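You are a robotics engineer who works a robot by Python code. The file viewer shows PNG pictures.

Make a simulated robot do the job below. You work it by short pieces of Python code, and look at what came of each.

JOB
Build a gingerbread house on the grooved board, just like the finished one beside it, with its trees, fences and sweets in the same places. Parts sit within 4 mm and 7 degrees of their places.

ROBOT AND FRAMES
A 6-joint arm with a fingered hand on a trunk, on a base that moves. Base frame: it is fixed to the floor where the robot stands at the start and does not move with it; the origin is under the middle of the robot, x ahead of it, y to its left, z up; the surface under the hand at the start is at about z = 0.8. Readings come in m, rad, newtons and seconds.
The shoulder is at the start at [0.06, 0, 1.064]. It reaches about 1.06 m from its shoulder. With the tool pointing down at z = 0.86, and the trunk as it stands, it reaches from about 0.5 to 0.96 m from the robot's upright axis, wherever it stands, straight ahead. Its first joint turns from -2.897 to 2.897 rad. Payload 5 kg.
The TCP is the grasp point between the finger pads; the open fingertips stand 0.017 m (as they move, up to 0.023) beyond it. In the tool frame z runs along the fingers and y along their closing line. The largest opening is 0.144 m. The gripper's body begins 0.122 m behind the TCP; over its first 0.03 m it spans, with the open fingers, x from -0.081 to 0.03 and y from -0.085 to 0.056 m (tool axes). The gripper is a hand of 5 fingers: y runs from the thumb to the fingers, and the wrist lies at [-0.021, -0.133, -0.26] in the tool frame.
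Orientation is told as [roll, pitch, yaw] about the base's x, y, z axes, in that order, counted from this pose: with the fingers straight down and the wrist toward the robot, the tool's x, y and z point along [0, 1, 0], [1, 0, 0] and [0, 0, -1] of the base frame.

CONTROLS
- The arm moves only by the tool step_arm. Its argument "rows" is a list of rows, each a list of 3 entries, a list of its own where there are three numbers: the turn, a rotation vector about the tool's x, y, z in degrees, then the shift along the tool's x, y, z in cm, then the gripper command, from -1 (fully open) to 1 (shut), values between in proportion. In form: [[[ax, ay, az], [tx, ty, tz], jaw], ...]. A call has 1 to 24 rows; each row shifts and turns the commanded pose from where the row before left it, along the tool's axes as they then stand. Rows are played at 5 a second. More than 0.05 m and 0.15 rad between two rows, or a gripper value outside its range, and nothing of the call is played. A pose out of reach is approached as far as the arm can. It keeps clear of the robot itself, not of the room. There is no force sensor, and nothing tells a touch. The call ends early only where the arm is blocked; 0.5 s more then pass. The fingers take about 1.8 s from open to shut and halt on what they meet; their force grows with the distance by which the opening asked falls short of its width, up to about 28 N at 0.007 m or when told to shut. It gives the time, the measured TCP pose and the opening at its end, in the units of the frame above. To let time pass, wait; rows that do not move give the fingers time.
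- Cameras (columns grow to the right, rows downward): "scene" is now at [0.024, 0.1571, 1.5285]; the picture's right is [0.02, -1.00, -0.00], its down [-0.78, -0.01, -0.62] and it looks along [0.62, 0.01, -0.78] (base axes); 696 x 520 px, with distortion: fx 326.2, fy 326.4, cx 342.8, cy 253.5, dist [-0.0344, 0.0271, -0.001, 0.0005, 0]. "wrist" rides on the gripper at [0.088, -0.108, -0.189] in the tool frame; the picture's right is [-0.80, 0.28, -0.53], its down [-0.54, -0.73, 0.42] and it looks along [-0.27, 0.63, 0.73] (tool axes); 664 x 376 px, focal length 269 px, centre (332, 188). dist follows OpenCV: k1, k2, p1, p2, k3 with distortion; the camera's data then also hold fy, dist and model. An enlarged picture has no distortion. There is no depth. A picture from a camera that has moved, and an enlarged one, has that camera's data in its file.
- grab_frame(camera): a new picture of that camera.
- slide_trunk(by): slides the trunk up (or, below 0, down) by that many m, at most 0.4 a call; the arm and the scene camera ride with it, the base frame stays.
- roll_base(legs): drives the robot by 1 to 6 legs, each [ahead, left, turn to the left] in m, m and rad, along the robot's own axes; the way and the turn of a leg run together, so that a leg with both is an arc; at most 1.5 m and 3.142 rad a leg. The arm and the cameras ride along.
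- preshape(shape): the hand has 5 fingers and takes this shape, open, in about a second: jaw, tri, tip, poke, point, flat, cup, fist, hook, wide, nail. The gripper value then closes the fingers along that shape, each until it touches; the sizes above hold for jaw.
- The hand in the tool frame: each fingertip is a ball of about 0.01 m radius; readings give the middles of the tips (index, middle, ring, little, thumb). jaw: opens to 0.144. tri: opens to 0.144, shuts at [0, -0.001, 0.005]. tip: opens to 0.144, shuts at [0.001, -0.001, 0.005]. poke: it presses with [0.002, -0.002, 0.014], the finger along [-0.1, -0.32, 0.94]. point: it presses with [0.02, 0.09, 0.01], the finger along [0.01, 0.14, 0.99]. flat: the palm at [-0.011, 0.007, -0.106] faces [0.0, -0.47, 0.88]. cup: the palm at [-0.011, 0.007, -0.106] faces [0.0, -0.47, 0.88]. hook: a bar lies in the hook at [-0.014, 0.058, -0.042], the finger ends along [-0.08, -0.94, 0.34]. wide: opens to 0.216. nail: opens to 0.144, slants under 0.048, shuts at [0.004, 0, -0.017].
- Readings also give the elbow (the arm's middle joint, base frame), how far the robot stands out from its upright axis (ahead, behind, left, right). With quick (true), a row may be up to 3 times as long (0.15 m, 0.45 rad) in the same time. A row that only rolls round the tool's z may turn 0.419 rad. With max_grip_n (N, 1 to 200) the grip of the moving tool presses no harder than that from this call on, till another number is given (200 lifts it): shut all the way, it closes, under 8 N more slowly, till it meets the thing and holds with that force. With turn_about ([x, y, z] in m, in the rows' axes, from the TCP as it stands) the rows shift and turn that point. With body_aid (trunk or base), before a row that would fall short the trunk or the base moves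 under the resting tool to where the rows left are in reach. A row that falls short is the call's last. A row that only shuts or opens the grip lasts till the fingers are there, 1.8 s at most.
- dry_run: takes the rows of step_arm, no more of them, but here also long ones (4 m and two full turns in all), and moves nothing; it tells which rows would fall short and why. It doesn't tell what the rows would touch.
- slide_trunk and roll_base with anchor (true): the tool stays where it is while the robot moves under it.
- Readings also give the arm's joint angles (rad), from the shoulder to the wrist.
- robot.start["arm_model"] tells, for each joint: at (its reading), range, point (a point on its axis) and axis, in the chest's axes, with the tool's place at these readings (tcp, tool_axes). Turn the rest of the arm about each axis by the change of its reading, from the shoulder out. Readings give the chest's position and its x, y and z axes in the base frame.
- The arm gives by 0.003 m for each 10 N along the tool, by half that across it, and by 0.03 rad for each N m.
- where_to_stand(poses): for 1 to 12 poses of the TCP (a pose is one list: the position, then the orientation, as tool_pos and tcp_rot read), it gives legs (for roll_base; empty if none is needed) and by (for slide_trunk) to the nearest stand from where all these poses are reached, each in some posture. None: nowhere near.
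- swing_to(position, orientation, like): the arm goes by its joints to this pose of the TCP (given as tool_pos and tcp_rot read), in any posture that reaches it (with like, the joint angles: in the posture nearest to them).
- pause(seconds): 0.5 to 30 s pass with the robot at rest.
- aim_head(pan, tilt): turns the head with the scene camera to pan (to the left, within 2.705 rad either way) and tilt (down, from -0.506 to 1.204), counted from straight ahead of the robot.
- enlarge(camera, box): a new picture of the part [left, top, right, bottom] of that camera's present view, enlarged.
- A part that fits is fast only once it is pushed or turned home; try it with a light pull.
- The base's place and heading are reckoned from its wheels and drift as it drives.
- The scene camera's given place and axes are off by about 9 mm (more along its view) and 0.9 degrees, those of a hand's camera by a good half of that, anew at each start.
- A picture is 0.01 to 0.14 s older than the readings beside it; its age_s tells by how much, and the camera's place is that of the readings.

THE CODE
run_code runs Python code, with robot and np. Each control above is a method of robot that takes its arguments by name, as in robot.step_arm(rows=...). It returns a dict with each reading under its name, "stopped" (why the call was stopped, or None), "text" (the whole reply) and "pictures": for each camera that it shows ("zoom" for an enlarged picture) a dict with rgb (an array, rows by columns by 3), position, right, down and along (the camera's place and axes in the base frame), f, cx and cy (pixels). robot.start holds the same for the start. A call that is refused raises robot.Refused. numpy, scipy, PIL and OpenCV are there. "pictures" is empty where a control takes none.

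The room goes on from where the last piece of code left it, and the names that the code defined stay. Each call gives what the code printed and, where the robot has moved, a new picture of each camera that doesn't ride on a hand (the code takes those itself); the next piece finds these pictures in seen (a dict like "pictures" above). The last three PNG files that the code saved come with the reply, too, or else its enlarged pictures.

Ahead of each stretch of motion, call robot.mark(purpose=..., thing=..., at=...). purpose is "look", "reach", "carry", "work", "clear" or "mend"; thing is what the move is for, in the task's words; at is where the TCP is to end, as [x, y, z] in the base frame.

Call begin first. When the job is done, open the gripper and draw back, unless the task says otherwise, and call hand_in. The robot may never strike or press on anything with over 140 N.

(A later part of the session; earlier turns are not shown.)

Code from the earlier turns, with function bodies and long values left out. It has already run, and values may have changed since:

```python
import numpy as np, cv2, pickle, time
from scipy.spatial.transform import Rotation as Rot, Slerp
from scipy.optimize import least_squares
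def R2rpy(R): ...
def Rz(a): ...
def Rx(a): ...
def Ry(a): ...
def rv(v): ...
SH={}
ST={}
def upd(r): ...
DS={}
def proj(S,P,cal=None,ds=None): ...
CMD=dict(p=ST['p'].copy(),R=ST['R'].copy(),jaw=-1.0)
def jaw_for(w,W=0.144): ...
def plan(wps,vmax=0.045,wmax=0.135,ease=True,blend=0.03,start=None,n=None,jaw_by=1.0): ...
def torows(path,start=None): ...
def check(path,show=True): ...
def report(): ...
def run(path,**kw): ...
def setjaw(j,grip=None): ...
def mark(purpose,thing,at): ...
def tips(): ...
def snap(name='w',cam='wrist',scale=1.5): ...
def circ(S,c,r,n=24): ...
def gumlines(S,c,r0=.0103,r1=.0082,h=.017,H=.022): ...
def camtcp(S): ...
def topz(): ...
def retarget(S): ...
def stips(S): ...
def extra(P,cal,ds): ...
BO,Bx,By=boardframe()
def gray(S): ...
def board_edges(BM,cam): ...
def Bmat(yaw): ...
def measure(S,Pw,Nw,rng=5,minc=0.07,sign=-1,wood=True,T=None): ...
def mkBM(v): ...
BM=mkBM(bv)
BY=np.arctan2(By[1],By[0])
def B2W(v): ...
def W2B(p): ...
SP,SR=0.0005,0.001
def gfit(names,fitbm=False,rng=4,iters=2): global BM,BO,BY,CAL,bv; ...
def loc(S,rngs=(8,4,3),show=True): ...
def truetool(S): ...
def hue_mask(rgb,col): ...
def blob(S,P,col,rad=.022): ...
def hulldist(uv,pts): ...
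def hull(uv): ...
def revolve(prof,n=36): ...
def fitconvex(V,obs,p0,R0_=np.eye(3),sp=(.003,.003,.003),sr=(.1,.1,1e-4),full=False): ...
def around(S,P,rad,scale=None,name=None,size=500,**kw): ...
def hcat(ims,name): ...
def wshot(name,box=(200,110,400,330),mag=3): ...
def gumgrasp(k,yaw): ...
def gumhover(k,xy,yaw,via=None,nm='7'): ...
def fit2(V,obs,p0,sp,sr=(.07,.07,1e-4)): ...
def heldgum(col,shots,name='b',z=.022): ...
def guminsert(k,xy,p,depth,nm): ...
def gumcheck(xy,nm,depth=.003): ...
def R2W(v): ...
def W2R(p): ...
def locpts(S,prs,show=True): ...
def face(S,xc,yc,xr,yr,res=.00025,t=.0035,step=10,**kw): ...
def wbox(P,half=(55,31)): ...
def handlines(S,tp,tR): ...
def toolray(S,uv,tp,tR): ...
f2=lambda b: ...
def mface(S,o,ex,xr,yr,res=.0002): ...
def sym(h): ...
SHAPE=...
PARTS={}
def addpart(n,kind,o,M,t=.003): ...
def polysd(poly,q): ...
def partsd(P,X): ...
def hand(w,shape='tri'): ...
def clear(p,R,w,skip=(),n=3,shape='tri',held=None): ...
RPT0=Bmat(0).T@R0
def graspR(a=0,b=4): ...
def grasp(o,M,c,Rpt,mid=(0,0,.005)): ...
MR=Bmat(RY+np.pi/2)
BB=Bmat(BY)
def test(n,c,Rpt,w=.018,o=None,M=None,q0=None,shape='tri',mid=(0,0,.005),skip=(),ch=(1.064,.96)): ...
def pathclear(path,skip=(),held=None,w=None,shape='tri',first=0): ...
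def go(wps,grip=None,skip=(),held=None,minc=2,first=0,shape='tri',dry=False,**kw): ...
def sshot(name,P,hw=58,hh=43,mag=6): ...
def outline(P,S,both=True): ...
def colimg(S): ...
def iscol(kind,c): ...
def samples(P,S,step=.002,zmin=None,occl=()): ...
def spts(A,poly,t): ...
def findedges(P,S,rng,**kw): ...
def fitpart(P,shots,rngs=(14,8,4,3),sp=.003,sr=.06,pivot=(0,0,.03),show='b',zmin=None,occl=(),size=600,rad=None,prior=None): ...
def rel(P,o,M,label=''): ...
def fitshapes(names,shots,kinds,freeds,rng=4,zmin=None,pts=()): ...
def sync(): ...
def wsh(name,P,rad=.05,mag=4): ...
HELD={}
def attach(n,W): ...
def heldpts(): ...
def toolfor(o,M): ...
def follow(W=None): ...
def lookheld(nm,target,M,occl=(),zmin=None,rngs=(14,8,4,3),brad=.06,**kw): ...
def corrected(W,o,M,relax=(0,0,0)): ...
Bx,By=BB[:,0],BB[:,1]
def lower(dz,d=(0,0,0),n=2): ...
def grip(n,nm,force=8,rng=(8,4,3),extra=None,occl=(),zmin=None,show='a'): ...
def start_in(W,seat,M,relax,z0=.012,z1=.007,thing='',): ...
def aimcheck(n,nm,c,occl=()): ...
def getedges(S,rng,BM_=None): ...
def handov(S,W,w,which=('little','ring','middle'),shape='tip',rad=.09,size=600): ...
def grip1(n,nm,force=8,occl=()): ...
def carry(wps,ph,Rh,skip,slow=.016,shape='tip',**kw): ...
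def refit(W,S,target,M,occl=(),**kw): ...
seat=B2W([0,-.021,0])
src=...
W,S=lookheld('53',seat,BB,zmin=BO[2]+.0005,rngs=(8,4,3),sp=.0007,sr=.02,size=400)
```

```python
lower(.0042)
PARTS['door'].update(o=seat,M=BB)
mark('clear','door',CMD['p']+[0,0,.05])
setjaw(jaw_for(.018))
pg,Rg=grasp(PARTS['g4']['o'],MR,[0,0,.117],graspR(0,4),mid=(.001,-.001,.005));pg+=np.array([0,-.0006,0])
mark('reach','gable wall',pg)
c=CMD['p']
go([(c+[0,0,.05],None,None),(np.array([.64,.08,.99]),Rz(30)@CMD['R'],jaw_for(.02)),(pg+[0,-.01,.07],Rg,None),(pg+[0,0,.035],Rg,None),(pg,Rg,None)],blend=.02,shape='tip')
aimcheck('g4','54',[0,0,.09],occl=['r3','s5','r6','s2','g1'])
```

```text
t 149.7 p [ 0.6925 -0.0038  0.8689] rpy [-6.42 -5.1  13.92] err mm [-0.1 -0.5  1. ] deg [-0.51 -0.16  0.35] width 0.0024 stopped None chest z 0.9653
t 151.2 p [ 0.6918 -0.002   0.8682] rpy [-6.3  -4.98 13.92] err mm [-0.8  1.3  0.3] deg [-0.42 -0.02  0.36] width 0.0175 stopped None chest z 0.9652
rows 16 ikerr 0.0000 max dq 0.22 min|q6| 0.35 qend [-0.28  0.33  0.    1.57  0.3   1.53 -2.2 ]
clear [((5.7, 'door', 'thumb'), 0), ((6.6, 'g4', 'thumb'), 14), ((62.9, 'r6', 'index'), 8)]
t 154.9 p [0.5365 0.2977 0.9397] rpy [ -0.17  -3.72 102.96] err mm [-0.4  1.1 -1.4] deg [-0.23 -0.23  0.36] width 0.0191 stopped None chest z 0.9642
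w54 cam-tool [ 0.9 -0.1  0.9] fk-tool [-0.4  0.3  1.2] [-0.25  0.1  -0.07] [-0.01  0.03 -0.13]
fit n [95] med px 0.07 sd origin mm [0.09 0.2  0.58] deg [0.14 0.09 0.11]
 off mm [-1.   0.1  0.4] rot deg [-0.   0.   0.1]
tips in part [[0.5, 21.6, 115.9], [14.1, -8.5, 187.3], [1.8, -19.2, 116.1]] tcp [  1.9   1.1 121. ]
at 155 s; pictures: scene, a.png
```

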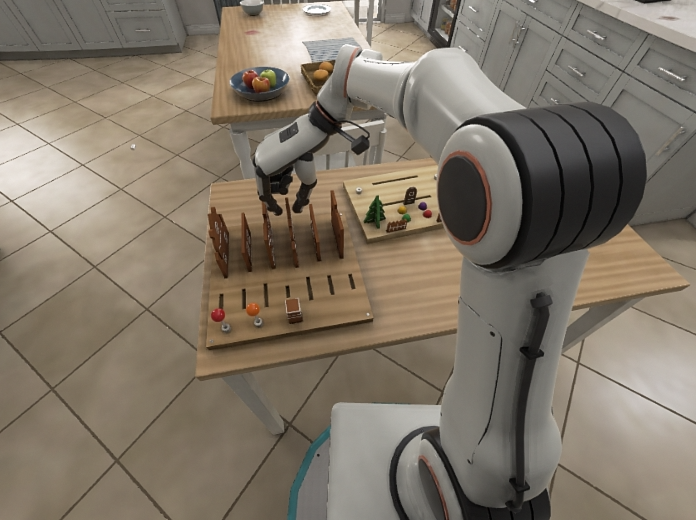

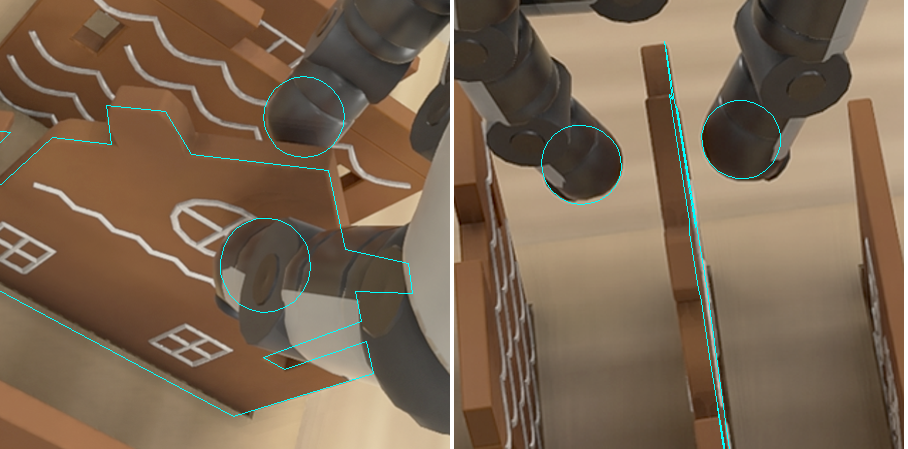

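```python
W=grip1('g4','55',force=12,occl=['r3','s5','r6','s2','g1'])
def predict(cz,pitch,roll,yaw,c0=(.001,-.001,.005),cx=0):
    HELD['M']=RPT0.T@rv(np.radians([pitch,roll,yaw]));HELD['o']=np.array(c0)-HELD['M']@[cx,0,cz]
predict(.116,-4.5,0,2.5)
seat=B2W([0,.0801,0]);ph,Rh=toolfor(seat+[0,0,.016],BB);ph-=np.array([0,0,.0003])
mark('carry','gable wall',ph-[0,0,.016])
c=CMD['p']
carry([(c+[0,0,.02],None,None),(c+[0,0,.135],None,None),(np.array([.66,.14,1.075]),Rz(-50)@CMD['R'],None),(ph+[0,0,.07],Rh,None)],ph,Rh,['g4'],blend=.02,vmax=.04,wmax=.125)
def lookheld(nm,target,M,occl=(),zmin=None,rngs=(14,8,4,3),shh=55,**kw):
    P=PARTS[HELD['n']];follow();poly=SHAPE[P['kind']]
    V=P['o']+np.c_[poly[:,0],0*poly[:,0],poly[:,1]]@P['M'].T
    W=wsh('w'+nm,np.vstack([V,B2W([[-.03,-.076,0],[.03,-.076,0],[0,-.115,0],[-.1,-.115,0]]),target]),.02,mag=3.5);loc(W)
    S=sshot('s'+nm,(V.mean(0)+BO)/2,hw=80,hh=shh);loc(S)
    follow(W);fitpart(P,[W,S],occl=[PARTS[k] for k in occl],zmin=zmin,rngs=rngs,pivot=-HELD['o']@HELD['M'],**kw);attach(HELD['n'],W)
    tp,tR=truetool(W);print('true-cmd',((tp-CMD['p'])@M*1000).round(1),np.degrees(Rot.from_matrix(tR@CMD['R'].T).as_rotvec()@M).round(2))
    rel(P,target,M,'part vs seat');return W,S
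W,S=lookheld('56',seat,BB,sr=.05,sp=.0015,size=650,rngs=(16,8,4,3),occl=['door','tl1','tu5','tl7','tu3'],shh=65)
```

```text
t 156.4 p [0.5366 0.2976 0.9395] rpy [ -0.17  -3.72 102.85] err mm [-0.3  1.  -1.6] deg [-0.23 -0.23  0.25] width 0.0027 stopped None chest z 0.9642
[[0.0032, 0.0089, 0.0054], [-0.0134, -0.0049, -0.0764], [-0.036, -0.0102, -0.0859], [-0.0508, -0.0103, -0.0947], [0.0003, -0.014, 0.0044]]
w55 cam-tool [ 2.3  0.6 -0.5] fk-tool [-0.1  0.6  1.5] [-0.11  0.06 -0.05] [ 0.05 -0.1  -0.06]
fit n [103] med px 0.09 sd origin mm [0.1  0.24 0.66] deg [0.2  0.12 0.13]
moved in rack off mm [-0.5  0.4  0.4] rot deg [ 0.1 -0.2  0.5]
in tool [  2.5  -8.7 120. ] [-3.6  0.   0.3]
rows 22 ikerr 0.0000 max dq 0.15 min|q6| 0.75 qend [ 0.06  0.42  0.    1.4   0.15  0.75 -0.71]
clear [((5.7, 'board', 'HELD'), 21), ((21.8, 'r6', 'HELD'), 10), ((31.5, 'rack', 'HELD'), 1)]
t 161.3 p [0.7887 0.0278 0.958 ] rpy [-0.11 -4.47 14.5 ] err mm [-0.8 -0.1  0.2] deg [-0.21 -0.02  0.01] width 0.0017 stopped None chest z 0.964
w56 cam-tool [ 0.5  1.1 -0.1] fk-tool [-2.5 -0.4 -0.2] [0.04 0.17 0.06] [-0.01  0.09  0.02]
loc w56 56 med 0.20 [ 0.4 -0.5  0.8 -0.7 -1.   0.2]
loc s56 184 med 0.14 [ 0.1 -0.   0.3  0.4 -0.2  0.2]
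fit n [232, 289] med px 0.24 sd origin mm [0.05 0.05 0.09] deg [0.03 0.04 0.03]
in tool [  1.1  -9.8 121.2] [-4.3 -0.1  3.7]
true-cmd [ 0.2 -1.   1.1] [-0.07 -0.23  0.04]
part vs seat off mm [ 0.4 -0.8 16.3] rot deg [ 0.1 -0.4  1.2]
at 161 s; pictures: scene, a.png, b.png
```

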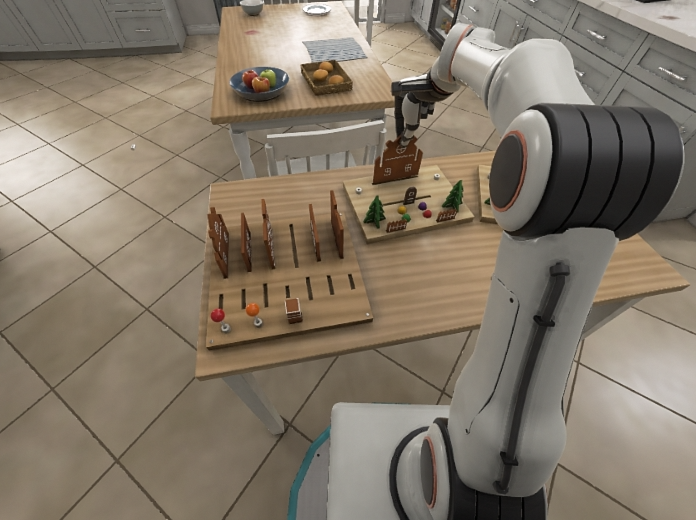

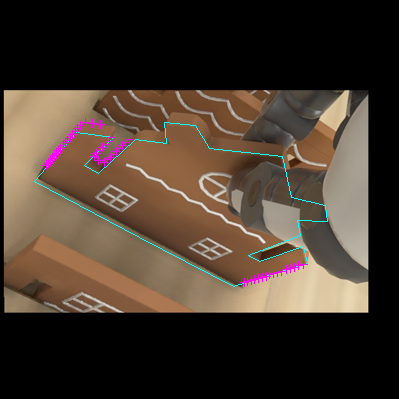

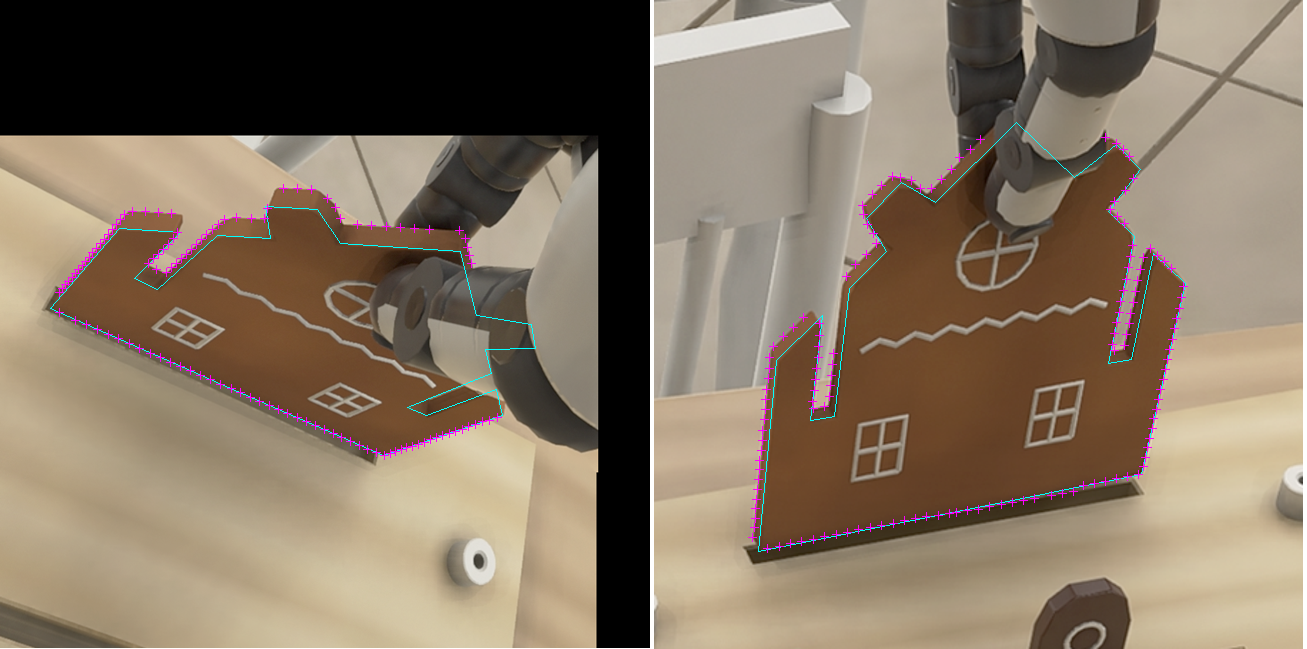

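```python
start_in(W,seat,BB,Bx*.0002-By*.0006,thing='gable wall',z1=.0075)
W,S=lookheld('57',seat,BB,sr=.02,sp=.001,size=550,rngs=(8,4,3),zmin=BO[2]+.0005,occl=['door','tl1','tu5','tl7','tu3'],shh=65)
```

```text
t 162.3 p [0.7887 0.0276 0.9513] rpy [ 0.29 -4.58 13.52] err mm [-1.4  0.1  2.3] deg [-0.14 -0.26  0.29] width 0.0023 stopped None chest z 0.9641
w57 cam-tool [0.9 0.1 0.4] fk-tool [-0.5  0.4  1.9] [0.07 0.19 0.08] [-0.03 -0.16  0.08]
loc w57 27 med 0.19 [ 0.2 -0.2 -0.1 -0.2 -0.3 -0.5]
loc s57 176 med 0.17 [-0.1 -0.   0.2  0.5 -0.5  0.1]
fit n [167, 220] med px 0.22 sd origin mm [0.07 0.11 0.12] deg [0.07 0.05 0.05]
in tool [  1.1 -11.8 120.4] [-5.3 -0.3  2.4]
true-cmd [-0.3 -1.   3.1] [ 0.22 -0.21  0.32]
part vs seat off mm [-0.5 -2.  10. ] rot deg [-0.7 -0.  -1. ]
at 162 s; pictures: scene, b.png
```

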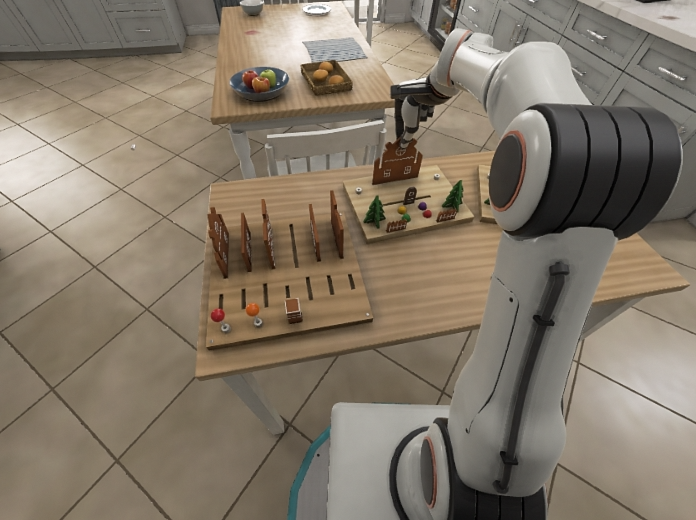

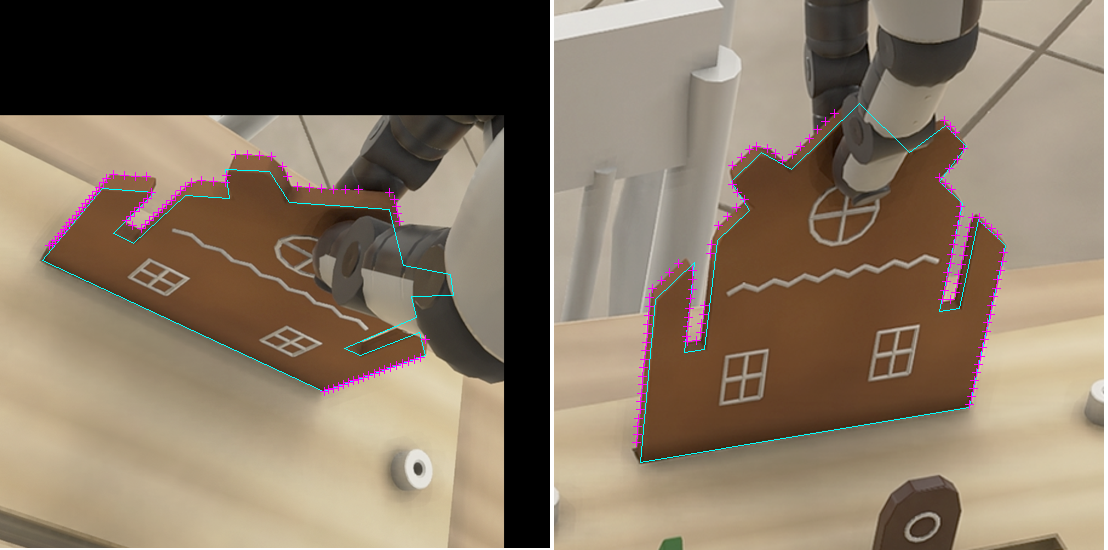

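```python
p1,R1=corrected(W,seat+[0,0,.0118],BB,relax=[0,0,.0021])
mark('mend','gable wall',p1)
c=CMD['p'].copy()
run([(np.r_[c[:2],p1[2]],CMD['R'],1.),(p1,R1,1.),(p1,R1,1.)])
print(ST['fingertips'])
W,S=lookheld('58',seat,BB,sr=.02,sp=.001,size=550,rngs=(8,4,3),occl=['door','tl1','tu5','tl7','tu3'],shh=65)
```

```text
t 163.0 p [0.7888 0.0271 0.9525] rpy [ 0.29 -4.87 14.61] err mm [-2.  -0.  -0.4] deg [-0.31  0.08  0.34] width 0.0023 stopped None chest z 0.9639
[[0.0012, 0.0089, 0.0061], [-0.0116, -0.0029, -0.0841], [-0.0357, -0.0067, -0.0934], [-0.0514, -0.0079, -0.1003], [0.0013, -0.0133, 0.0043]]
w58 cam-tool [1.2 0.8 1.1] fk-tool [-0.6 -0.2  1.8] [-0.03  0.15  0.03] [-0.05 -0.07 -0.13]
loc w58 27 med 0.36 [ 0.1  0.6 -0.1  0.8 -0.  -0.9]
loc s58 154 med 0.15 [ 0.1  0.1  0.2  0.5 -0.2  0.2]
fit n [229, 285] med px 0.51 sd origin mm [0.06 0.06 0.12] deg [0.04 0.04 0.04]
in tool [  1.4 -12.  120.7] [-5.4 -0.1  1.9]
true-cmd [-1.2 -1.5  0.5] [-0.18 -0.25  0.25]
part vs seat off mm [-1.2 -1.5 11. ] rot deg [-0.5  0.1 -0.5]
at 163 s; pictures: scene, b.png
```

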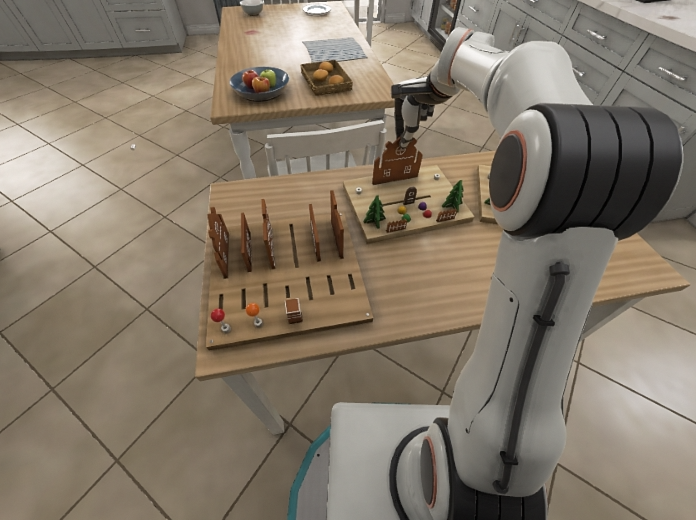

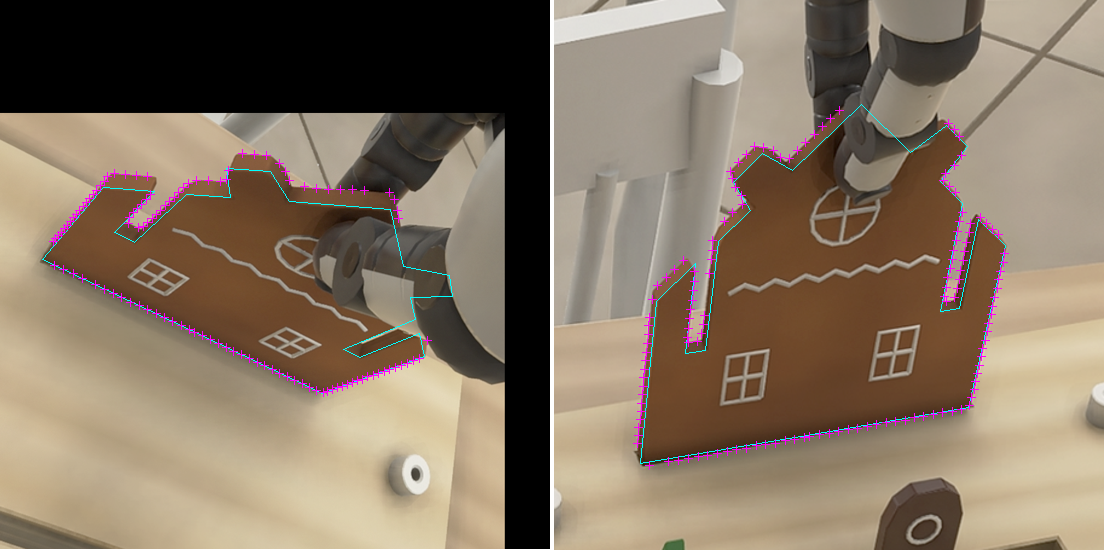

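```python
lib12=r'''
def jointfit(P,shots,occl=(),zmin=None,sp=.002,sr=.03,pivot=(0,0,0),rngs=(4,3),anchors=()):
    o0,M0=P['o'].copy(),P['M'].copy();pv=np.array(pivot,float);poly=SHAPE[P['kind']];B=Bmat(BY)
    x=np.r_[np.zeros(6),np.concatenate([DS.get(S['name'],np.zeros(6)) for S in shots])]
    sg=np.r_[[sp]*3,[sr]*3,([SP]*3+[SR]*3)*len(shots)]
    def pose(x): M=M0@rv(x[3:6]);return o0+M0@(pv+x[:3])-M@pv,M
    for rng in rngs:
        E=[];F=[]
        for S in shots:
            E.append(findedges(P,S,rng,zmin=zmin,occl=occl))
            cam,ok,f,nn=getedges(S,rng);Pb,_=board_edges(BM,cam);X,f,nn=[BO+Pb[ok]@B.T],[f[ok]],[nn[ok]]
            for k in anchors:
                Q=PARTS[k];A,ff,n2=findedges(Q,S,rng,step=.004,zmin=BO[2]+.001,occl=[PARTS[j] for j in PARTS if j!=k and PARTS[j]['kind'] in SHAPE and np.linalg.norm(PARTS[j]['o']-Q['o'])<.17])
                if len(A): X.append(Q['o']+spts(A,SHAPE[Q['kind']],Q['t'])@Q['M'].T);f.append(ff);nn.append(n2)
            F.append((np.vstack(X),np.vstack(f),np.vstack(nn)))
        def res(x,parts=False):
            o,M=pose(x);r=[x/sg]
            for i,S in enumerate(shots):
                ds={S['name']:x[6+6*i:12+6*i]};A,f,n=E[i]
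                e=((proj(S,o+spts(A,poly,P['t'])@M.T,None,ds)-f)*n).sum(1) if len(A) else np.zeros(0);r.append(np.arctan(e/1.2)*1.2/1.2)
                X,f,n=F[i];e=((proj(S,X,None,ds)-f)*n).sum(1);r.append(np.arctan(e/1.)*1./.7)
            return r if parts else np.concatenate(r)
        q=least_squares(res,x,x_scale=sg);x=q.x;P['o'],P['M']=pose(x)
        for i,S in enumerate(shots): DS[S['name']]=x[6+6*i:12+6*i]
    C=np.linalg.pinv(q.jac.T@q.jac);Jb=np.array([(pose(x[:6]+d*1e-6)[0]-pose(x[:6])[0])@M0/1e-6 for d in np.eye(6)]).T
    print('joint',[(len(r),round(float(np.median(np.abs(r))),2)) if len(r) else 0 for r in res(x,True)[1:]],'sd',(np.sqrt(np.diag(Jb@C[:6,:6]@Jb.T))*1000).round(2),np.degrees(np.sqrt(np.diag(C))[3:6]).round(2))
def lookheld(nm,target,M,occl=(),zmin=None,rngs=(14,8,4,3),shh=55,anchors=(),extra=(),**kw):
    P=PARTS[HELD['n']];follow();poly=SHAPE[P['kind']]
    V=P['o']+np.c_[poly[:,0],0*poly[:,0],poly[:,1]]@P['M'].T
    W=wsh('w'+nm,np.vstack([V,B2W([[-.03,-.076,0],[.03,-.076,0],[0,-.115,0],[-.1,-.115,0]]),target,*extra]),.02,mag=3.5);loc(W,show=False)
    S=sshot('s'+nm,(V.mean(0)+BO)/2,hw=80,hh=shh);loc(S,show=False)
    oc=[PARTS[k] for k in occl];pv=-HELD['o']@HELD['M']
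    follow(W);fitpart(P,[W,S],occl=oc,zmin=zmin,rngs=rngs,pivot=pv,**kw)
    jointfit(P,[W,S],occl=oc,zmin=zmin,pivot=pv,anchors=anchors,sp=kw.get('sp',.002),sr=kw.get('sr',.03));attach(HELD['n'],W)
    tp,tR=truetool(W);print('true-cmd',((tp-CMD['p'])@M*1000).round(1),np.degrees(Rot.from_matrix(tR@CMD['R'].T).as_rotvec()@M).round(2))
    rel(P,target,M,'part vs seat');return W,S
'''
open('lib12.py','w').write(lib12);exec(lib12)
OC=['door','tl1','tu5','tl7','tu3']
for w_,s_ in(('w56','s56'),('w57','s57'),('w58','s58')):
    Q=dict(PARTS['g4'])
    if w_=='w56': Q['o']=seat+BB@[.0004,-.0008,.0163];Q['M']=BB@rv(np.radians([.1,-.4,1.2]))
    if w_=='w57': Q['o']=seat+BB@[-.0005,-.002,.010];Q['M']=BB@rv(np.radians([-.7,0,-1]))
    jointfit(Q,[SH[w_],SH[s_]],occl=[PARTS[k] for k in OC],rngs=(4,3,3));rel(Q,seat,BB);tp,tR=truetool(SH[w_]);print('  tool',(W2B(tp)*1000).round(1),np.degrees(R2rpy(tR)).round(2),'in tool',((Q['o']-tp)@tR*1000).round(1),(DS[w_]*1000).round(1))
PARTS['g4'].update(Q);attach('g4',W);print(W2B(CMD['p'])*1000,np.degrees(R2rpy(CMD['R'])))
```

```text
joint [(232, 0.14), (29, 0.3), (288, 0.2), (166, 0.2)] sd [0.09 0.09 0.15] [0.06 0.06 0.05]
 off mm [ 0.5 -0.9 16.3] rot deg [ 0.1 -0.4  1.3]
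  tool [  1.3  79.7 137.6] [-0.11 -4.44 14.54] in tool [  1.1  -9.9 120.9] [ 0.4 -0.6  0.5 -0.3 -1.1  0.3]
joint [(234, 0.2), (27, 0.26), (288, 0.17), (166, 0.2)] sd [0.09 0.1  0.14] [0.06 0.06 0.06]
 off mm [-0.5 -2.2 10.2] rot deg [-0.6 -0.1 -0.9]
  tool [  1.5  80.1 130.8] [ 0.31 -4.62 13.53] in tool [  1.1 -11.9 120. ] [ 0.2 -0.3 -0.3  0.2 -0.6 -0.7]
joint [(232, 0.2), (27, 0.51), (287, 0.3), (166, 0.2)] sd [0.09 0.09 0.15] [0.06 0.06 0.06]
 off mm [-1.  -1.6 10.8] rot deg [-0.6  0.1 -0.6]
  tool [  1.3  80.2 132. ] [ 0.33 -4.8  14.4 ] in tool [  1.5 -12.  120.6] [ 0.5  0.6 -0.3  0.8  0.9 -3.1]
in tool [  1.5 -12.  120.6] [-5.4 -0.1  1.9]
[  2.1754  81.681  131.8424] [ 0.5688 -5.025  14.2466]
at 163 s; pictures: none, as the robot has not moved
```

```python
Mt=BB@Rx(-.5)
p1,R1=corrected(W,seat+By*.0002+[0,0,.0112],Mt)
mark('carry','gable wall',p1-[0,0,.011])
run([(p1,R1,1.),(p1,R1,1.),(p1-[0,0,.0017],R1,1.),(p1-[0,0,.0035],R1,1.)])
W,S=lookheld('59',seat,BB,sr=.02,sp=.001,size=550,rngs=(8,4,3),zmin=BO[2]+.0005,occl=OC,shh=65)
```

```text
t 164.0 p [0.7915 0.027  0.9506] rpy [ 0.17 -5.27 15.01] err mm [-1.1  0.1  0.8] deg [-0.23 -0.21  0.1 ] width 0.0023 stopped None chest z 0.964
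w59 cam-tool [0.1 0.7 0.8] fk-tool [-0.8 -0.2  0.7] [0.04 0.04 0.11] [ 0.02 -0.12  0.05]
fit n [165, 224] med px 0.39 sd origin mm [0.07 0.13 0.13] deg [0.08 0.05 0.05]
joint [(167, 0.21), (49, 0.81), (226, 0.17), (181, 0.23)] sd [0.1  0.16 0.18] [0.12 0.08 0.07]
in tool [  1.8 -12.5 121. ] [-5.8  0.1  1.8]
true-cmd [ 0.2 -1.   2.9] [ 0.28 -0.31  0.16]
part vs seat off mm [ 1.   1.3 10. ] rot deg [-0.3  0.2 -0. ]
at 164 s; pictures: scene, b.png
```

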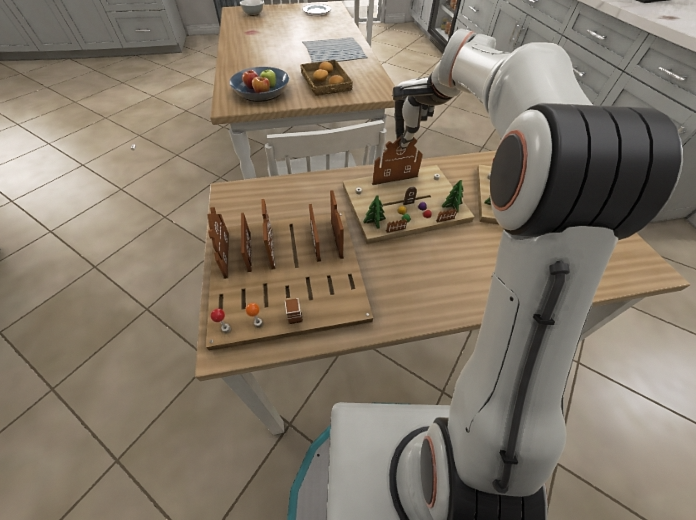

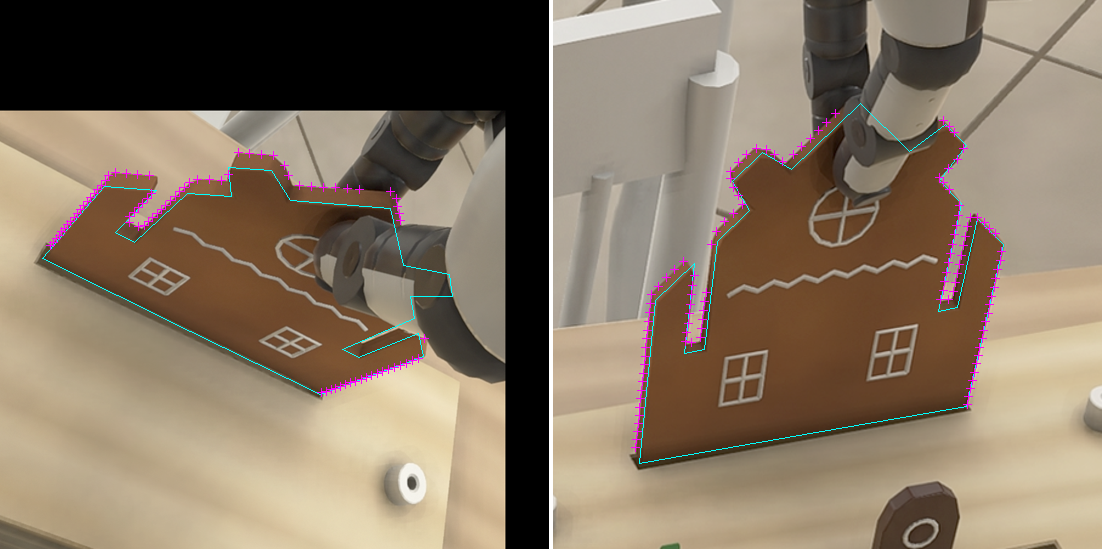

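```python
def settle(t=.6): upd(robot.pause(seconds=t))
c=CMD['p'].copy();d=-Bx*.0009-By*.0011
mark('mend','gable wall',c+d+[0,0,.0033])
run([(c+[0,0,.003],CMD['R'],1.),(c+d+[0,0,.0033],CMD['R'],1.)]);settle()
W,S=lookheld('60',seat,BB,sr=.02,sp=.001,size=550,rngs=(8,4,3),occl=OC,shh=65)
```

```text
t 164.8 p [0.7904 0.027  0.9516] rpy [ 0.17 -5.21 15.01] err mm [-0.9 -0.4 -1.5] deg [-0.24 -0.15  0.1 ] width 0.0023 stopped None chest z 0.9639
w60 cam-tool [0.5 0.  0.3] fk-tool [-1.2  0.8  1.9] [0.04 0.05 0.02] [ 0.03 -0.16  0.07]
fit n [232, 236] med px 0.30 sd origin mm [0.06 0.06 0.12] deg [0.06 0.05 0.04]
joint [(237, 0.15), (46, 0.61), (224, 0.16), (181, 0.23)] sd [0.09 0.09 0.17] [0.06 0.06 0.06]
in tool [  1.4 -12.4 120.7] [-5.6 -0.2  1.7]
true-cmd [ 0.3 -0.8  0.2] [ 0.2  -0.29  0.13]
part vs seat off mm [ 0.6  0.3 11. ] rot deg [-0.2 -0.1 -0.2]
at 165 s; pictures: scene, b.png
```

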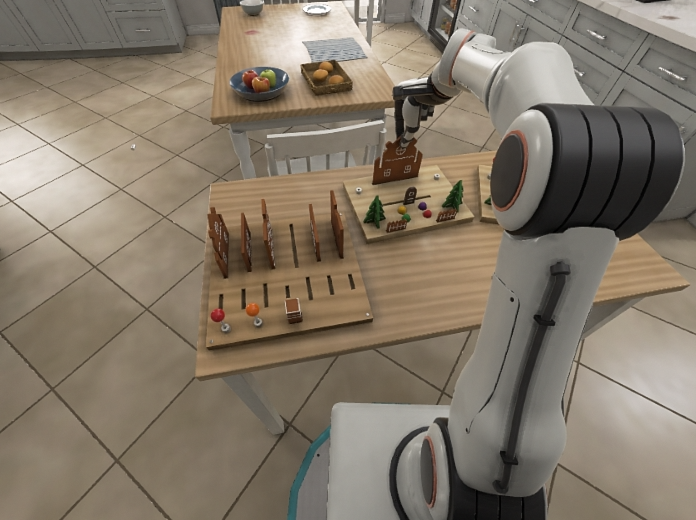

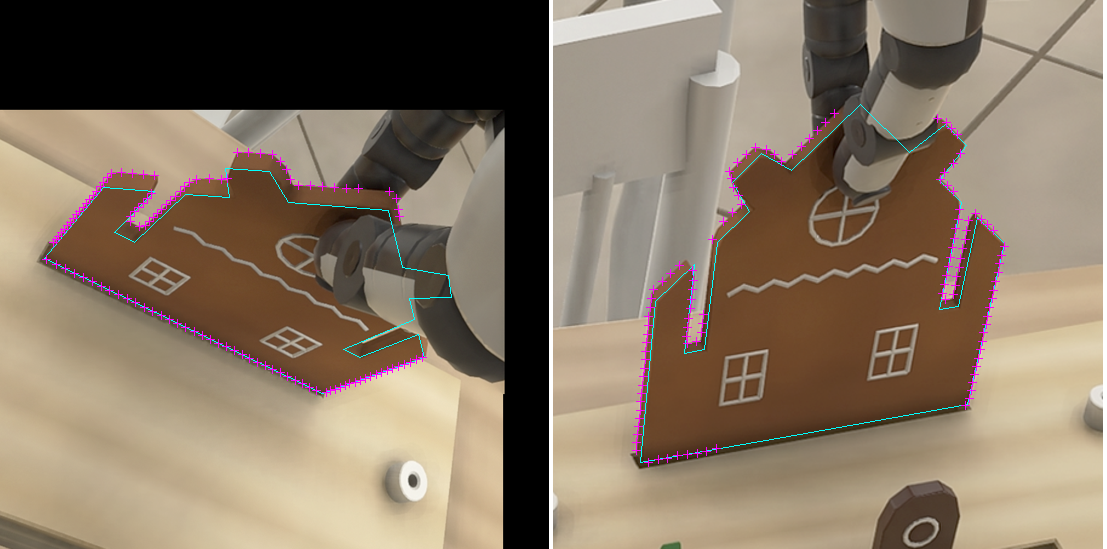

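```python
c=CMD['p'].copy();d=-Bx*.0007-By*.0002
mark('carry','gable wall',c+d-[0,0,.011])
run([(c+d,CMD['R'],1.),(c+d-[0,0,.001],CMD['R'],1.),(c+d-[0,0,.0025],CMD['R'],1.),(c+d-[0,0,.0042],CMD['R'],1.)])
W,S=lookheld('61',seat,BB,sr=.02,sp=.001,size=450,rngs=(8,4,3),zmin=BO[2]+.0005,occl=OC,shh=65)
```

```text
t 166.4 p [0.7899 0.028  0.9494] rpy [ 0.17 -5.27 15.01] err mm [-1.  -0.   0.5] deg [-0.23 -0.21  0.1 ] width 0.0023 stopped None chest z 0.964
w61 cam-tool [ 0.7  0.6 -0.7] fk-tool [-0.5  0.3  1.4] [0.08 0.11 0.06] [-0.02 -0.11 -0.01]
fit n [165, 226] med px 0.25 sd origin mm [0.07 0.13 0.12] deg [0.08 0.05 0.05]
joint [(164, 0.2), (46, 0.93), (226, 0.16), (176, 0.18)] sd [0.11 0.17 0.18] [0.12 0.08 0.07]
in tool [  1.6 -13.  120.9] [-6.   0.   1.8]
true-cmd [-0.6 -0.2  2.4] [ 0.25 -0.31  0.21]
part vs seat off mm [-1.1  0.2  8.7] rot deg [-0.6  0.1  0. ]
at 166 s; pictures: scene, b.png
```

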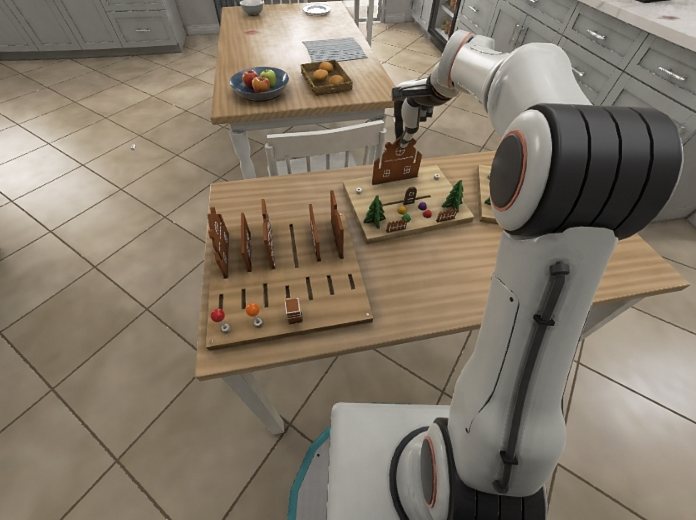

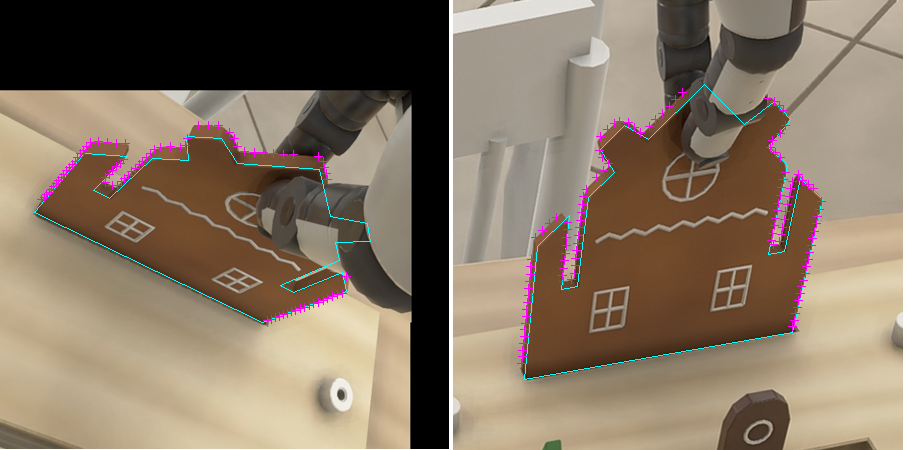

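```python
lower(.004,d=Bx*.0004)
W,S=lookheld('62',seat,BB,sr=.02,sp=.001,size=450,rngs=(8,4,3),zmin=BO[2]+.0005,occl=OC,shh=65)
```

```text
t 167.1 p [0.7889 0.0262 0.9479] rpy [ 0.11 -5.44 15.01] err mm [-2.1 -1.5  3. ] deg [-0.24 -0.39  0.09] width 0.0028 stopped None chest z 0.9641
w62 cam-tool [1.2 0.2 1.5] fk-tool [0.4 0.2 1.3] [ 0.11  0.11 -0.11] [ 0.01 -0.07 -0.04]
fit n [162, 216] med px 0.21 sd origin mm [0.07 0.12 0.12] deg [0.08 0.05 0.05]
joint [(161, 0.19), (47, 0.44), (216, 0.17), (176, 0.19)] sd [0.11 0.17 0.18] [0.12 0.08 0.07]
in tool [  3.3 -12.8 120.2] [-5.9  1.   2. ]
true-cmd [ 1.3 -0.7  4.3] [ 0.4  -0.32  0.06]
part vs seat off mm [-0.7  0.2  7.3] rot deg [-0.3  1.   0. ]
at 167 s; pictures: scene, b.png
```

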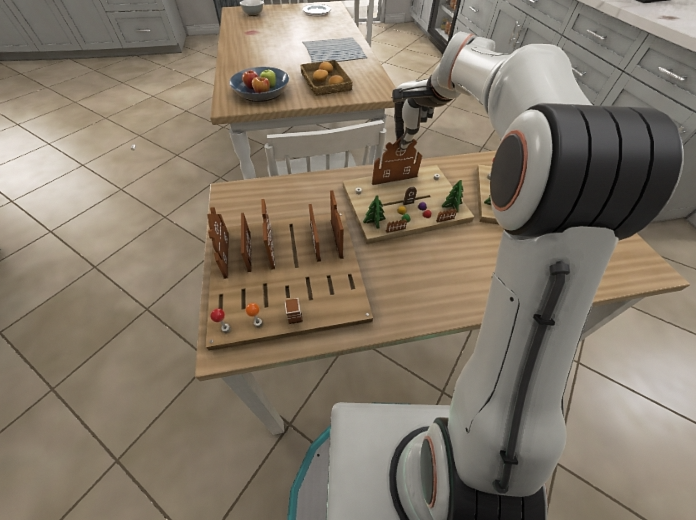

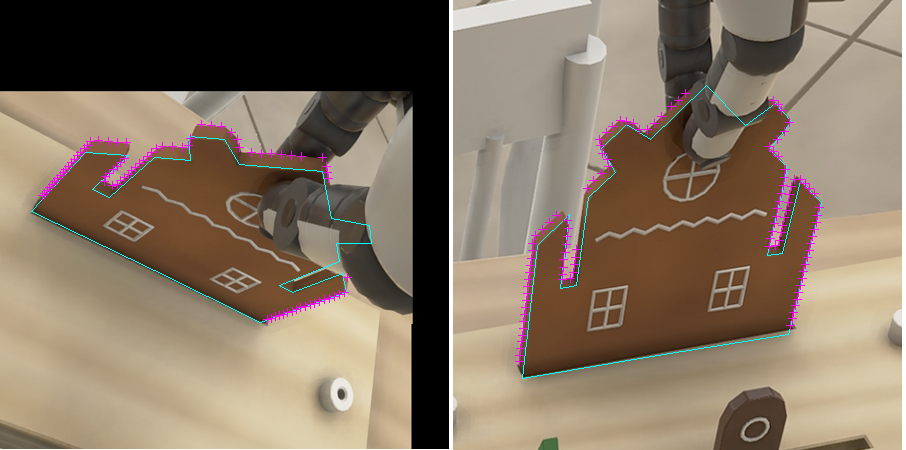

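```python
HELD['o']=np.array([.0025,-.0128,.1206]);HELD['M']=RPT0.T@rv(np.radians([-5.9,.5,1.9]))
p,R=toolfor(seat+[0,0,.0088]+Bx*.0001,BB@Rx(-.3))
Rerr=BB@rv(np.radians([.22,-.3,.12]))@BB.T
p1=p-BB@[.0003,-.0007,.0003];R1=Rerr.T@R
print((p1-CMD['p'])@BB*1000)
mark('mend','gable wall',p1)
run([((p1+CMD['p'])/2+[0,0,.001],R1,1.),(p1,R1,1.)]);settle()
W,S=lookheld('63',seat,BB,sr=.02,sp=.001,size=450,rngs=(8,4,3),zmin=BO[2]+.0005,occl=OC,shh=65)
```

```text
[-0.2733 -0.3231  5.9092]
t 168.0 p [0.7891 0.0284 0.9509] rpy [-0.23 -5.1  15.01] err mm [-1.6  0.6  0.1] deg [-0.18  0.24  0.05] width 0.0028 stopped None chest z 0.9639
w63 cam-tool [-1.  -1.4 -0.4] fk-tool [-1.8  0.5  1.8] [-0.13 -0.09 -0.03] [-0.01 -0.34  0.01]
fit n [164, 220] med px 0.21 sd origin mm [0.07 0.11 0.12] deg [0.07 0.05 0.05]
joint [(163, 0.16), (37, 0.44), (219, 0.17), (179, 0.21)] sd [0.11 0.16 0.18] [0.12 0.08 0.07]
in tool [  1.3 -11.7 121.1] [-5.3 -0.1  2.4]
true-cmd [-0.3 -1.1  0.8] [-0.11 -0.22  0.07]
part vs seat off mm [ 0.5 -0.   8.9] rot deg [-0.1 -0.5  0.4]
at 169 s; pictures: scene, b.png
```

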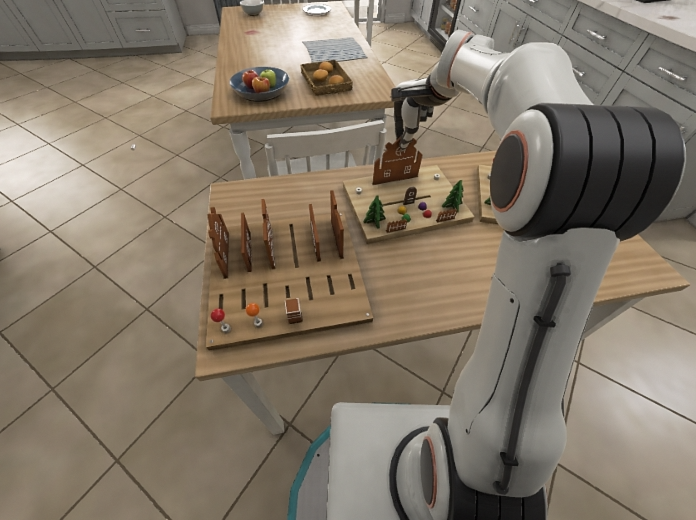

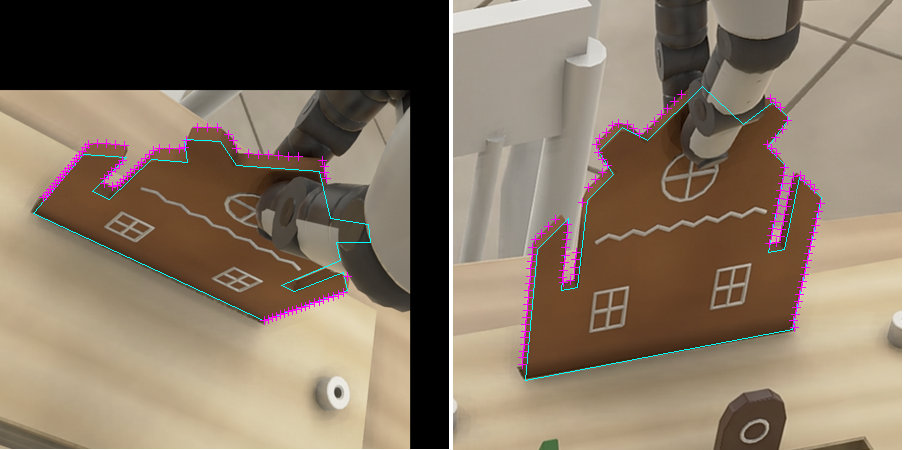

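```python
p1,R1=corrected(W,seat+Bx*.0002+[0,0,.0087],BB@Ry(-.1)@Rz(.2))
mark('carry','gable wall',p1-[0,0,.009])
run([(p1,R1,1.),(p1-[0,0,.002],R1,1.),(p1-[0,0,.0045],R1,1.)])
W,S=lookheld('64',seat,BB,sr=.02,sp=.001,size=450,rngs=(8,4,3),zmin=BO[2]+.0005,occl=OC,shh=65)
```

```text
t 169.5 p [0.7912 0.0277 0.9458] rpy [ 0.23 -5.27 14.95] err mm [ 0.5  0.4 -0.3] deg [-0.11  0.13  0.22] width 0.0015 stopped None chest z 0.964
w64 cam-tool [-1.4 -0.3 -0.2] fk-tool [-2.1 -0.   1.5] [-0.    0.04 -0.09] [-0.06 -0.2  -0.01]
fit n [160, 215] med px 0.27 sd origin mm [0.08 0.14 0.13] deg [0.09 0.06 0.06]
joint [(159, 0.18), (47, 0.67), (216, 0.17), (181, 0.21)] sd [0.11 0.17 0.18] [0.11 0.08 0.07]
in tool [  1.2 -12.4 121.3] [-5.7 -0.1  2.1]
true-cmd [-0.3 -0.5  1.3] [-0.03 -0.13  0.21]
part vs seat off mm [0.2 0.2 4.4] rot deg [-0.3 -0.1  0.1]
at 170 s; pictures: scene, b.png
```

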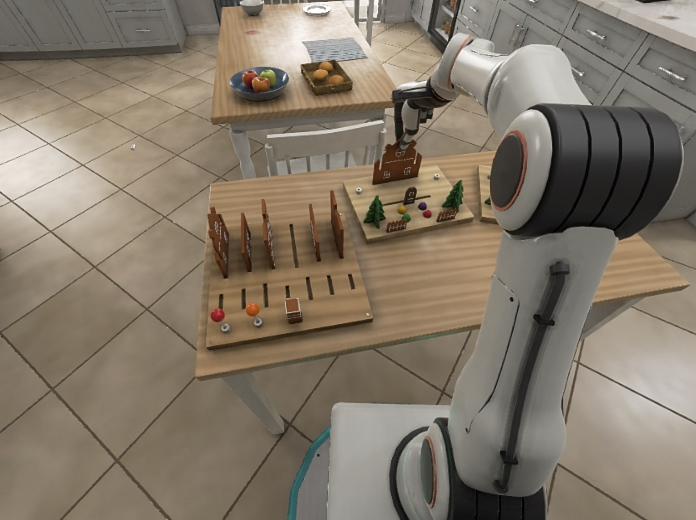

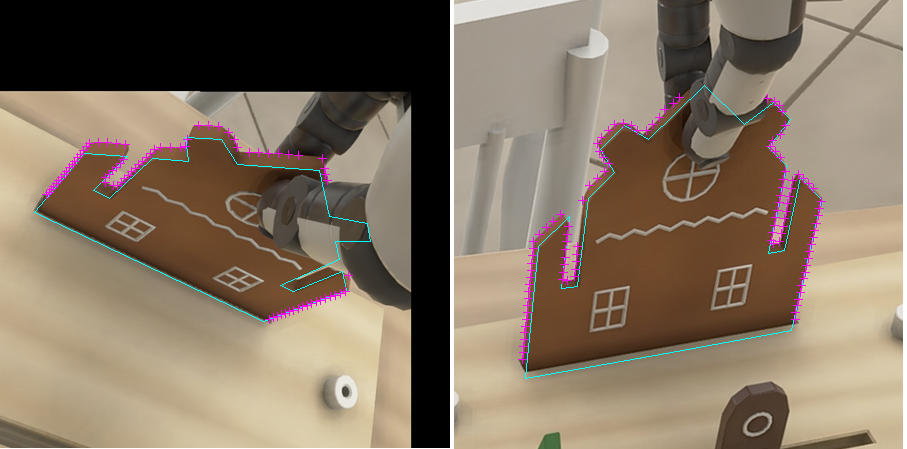

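```python
lower(.005)
PARTS['g4'].update(o=seat,M=BB)
mark('clear','gable wall',CMD['p']+[0,0,.05])
setjaw(jaw_for(.02))
S=sshot('s65',BO+[0,0,.05],hw=80,hh=65);loc(S);W=wsh('w65',[seat+[0,0,.13],seat+Bx*.07,seat-Bx*.07,B2W([-.1,-.1,0])],.03,mag=3.5);loc(W)
Q=dict(PARTS['g4']);fitpart(Q,[W,S],rngs=(10,4,3),zmin=BO[2]+.001,occl=[PARTS[k] for k in OC],size=400);rel(Q,seat,BB,'back gable')
assert abs(Q['M'][:,2]@By)<.03
PARTS['g4'].update(Q)
pg,Rg=grasp(PARTS['g1']['o'],MR,[0,0,.117],graspR(0,4.5),mid=(.0015,-.001,.005));pg+=np.array([0,-.0006,.0005])
mark('reach','gable wall',pg)
c=CMD['p']
go([(c+[0,0,.05],None,None),(np.array([.66,.22,1.02]),Rz(45)@CMD['R'],None),(pg+[0,-.01,.07],Rg,None),(pg+[0,0,.035],Rg,None),(pg,Rg,None)],blend=.02,shape='tip')
aimcheck('g1','66',[0,0,.09],occl=['r3','s5','r6','s2'])
```

```text
t 170.2 p [0.7905 0.0284 0.9413] rpy [ 0.11 -5.27 15.01] err mm [-0.2  1.1  0.2] deg [-0.22  0.1   0.27] width 0.0015 stopped None chest z 0.964
t 171.7 p [0.7903 0.0283 0.9412] rpy [ 0.23 -5.27 15.01] err mm [-0.4  1.   0.1] deg [-0.11  0.13  0.28] width 0.0223 stopped None chest z 0.964
loc s65 176 med 0.15 [ 0.1  0.   0.1  0.  -0.3  0.4]
w65 cam-tool [0.3 0.8 0.2] fk-tool [-1.3 -0.8  0.7] [-0.06  0.11 -0.08] [-0.08 -0.09 -0.07]
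loc w65 46 med 0.43 [ 0.2 -0.7  1.2 -0.9 -1.1  0.1]
fit n [153, 213] med px 0.37 sd origin mm [0.08 0.14 0.14] deg [0.09 0.06 0.05]
back gable off mm [-0.1  0.1 -0.2] rot deg [-0.7  0.2 -0. ]
rows 17 ikerr 0.0000 max dq 0.15 min|q6| 0.69 qend [-0.56  0.42  0.    1.44  0.39  1.34 -1.89]
clear [((6.6, 'g4', 'thumb'), 0), ((6.6, 'g1', 'thumb'), 15), ((75.3, 'r3', 'thumb'), 12)]
t 176.4 p [0.5004 0.4546 0.9407] rpy [  0.06  -4.53 102.9 ] err mm [-1.7 -0.1 -0.9] deg [0.01 0.06 0.32] width 0.0223 stopped None chest z 0.9644
w66 cam-tool [0.9 0.7 0.3] fk-tool [-1.2 -0.3  1.6] [-0.09 -0.02 -0.04] [ 0.11 -0.07 -0.06]
fit n [157] med px 0.17 sd origin mm [0.07 0.11 0.22] deg [0.1  0.07 0.06]
 off mm [-0.9  0.6  0.2] rot deg [-0.1  0.   0. ]
tips in part [[-1.0, 21.4, 118.8], [11.9, -10.6, 189.4], [0.8, -21.6, 117.0]] tcp [  0.4  -0.3 122.2]
at 176 s; pictures: scene, b.png, a.png
```

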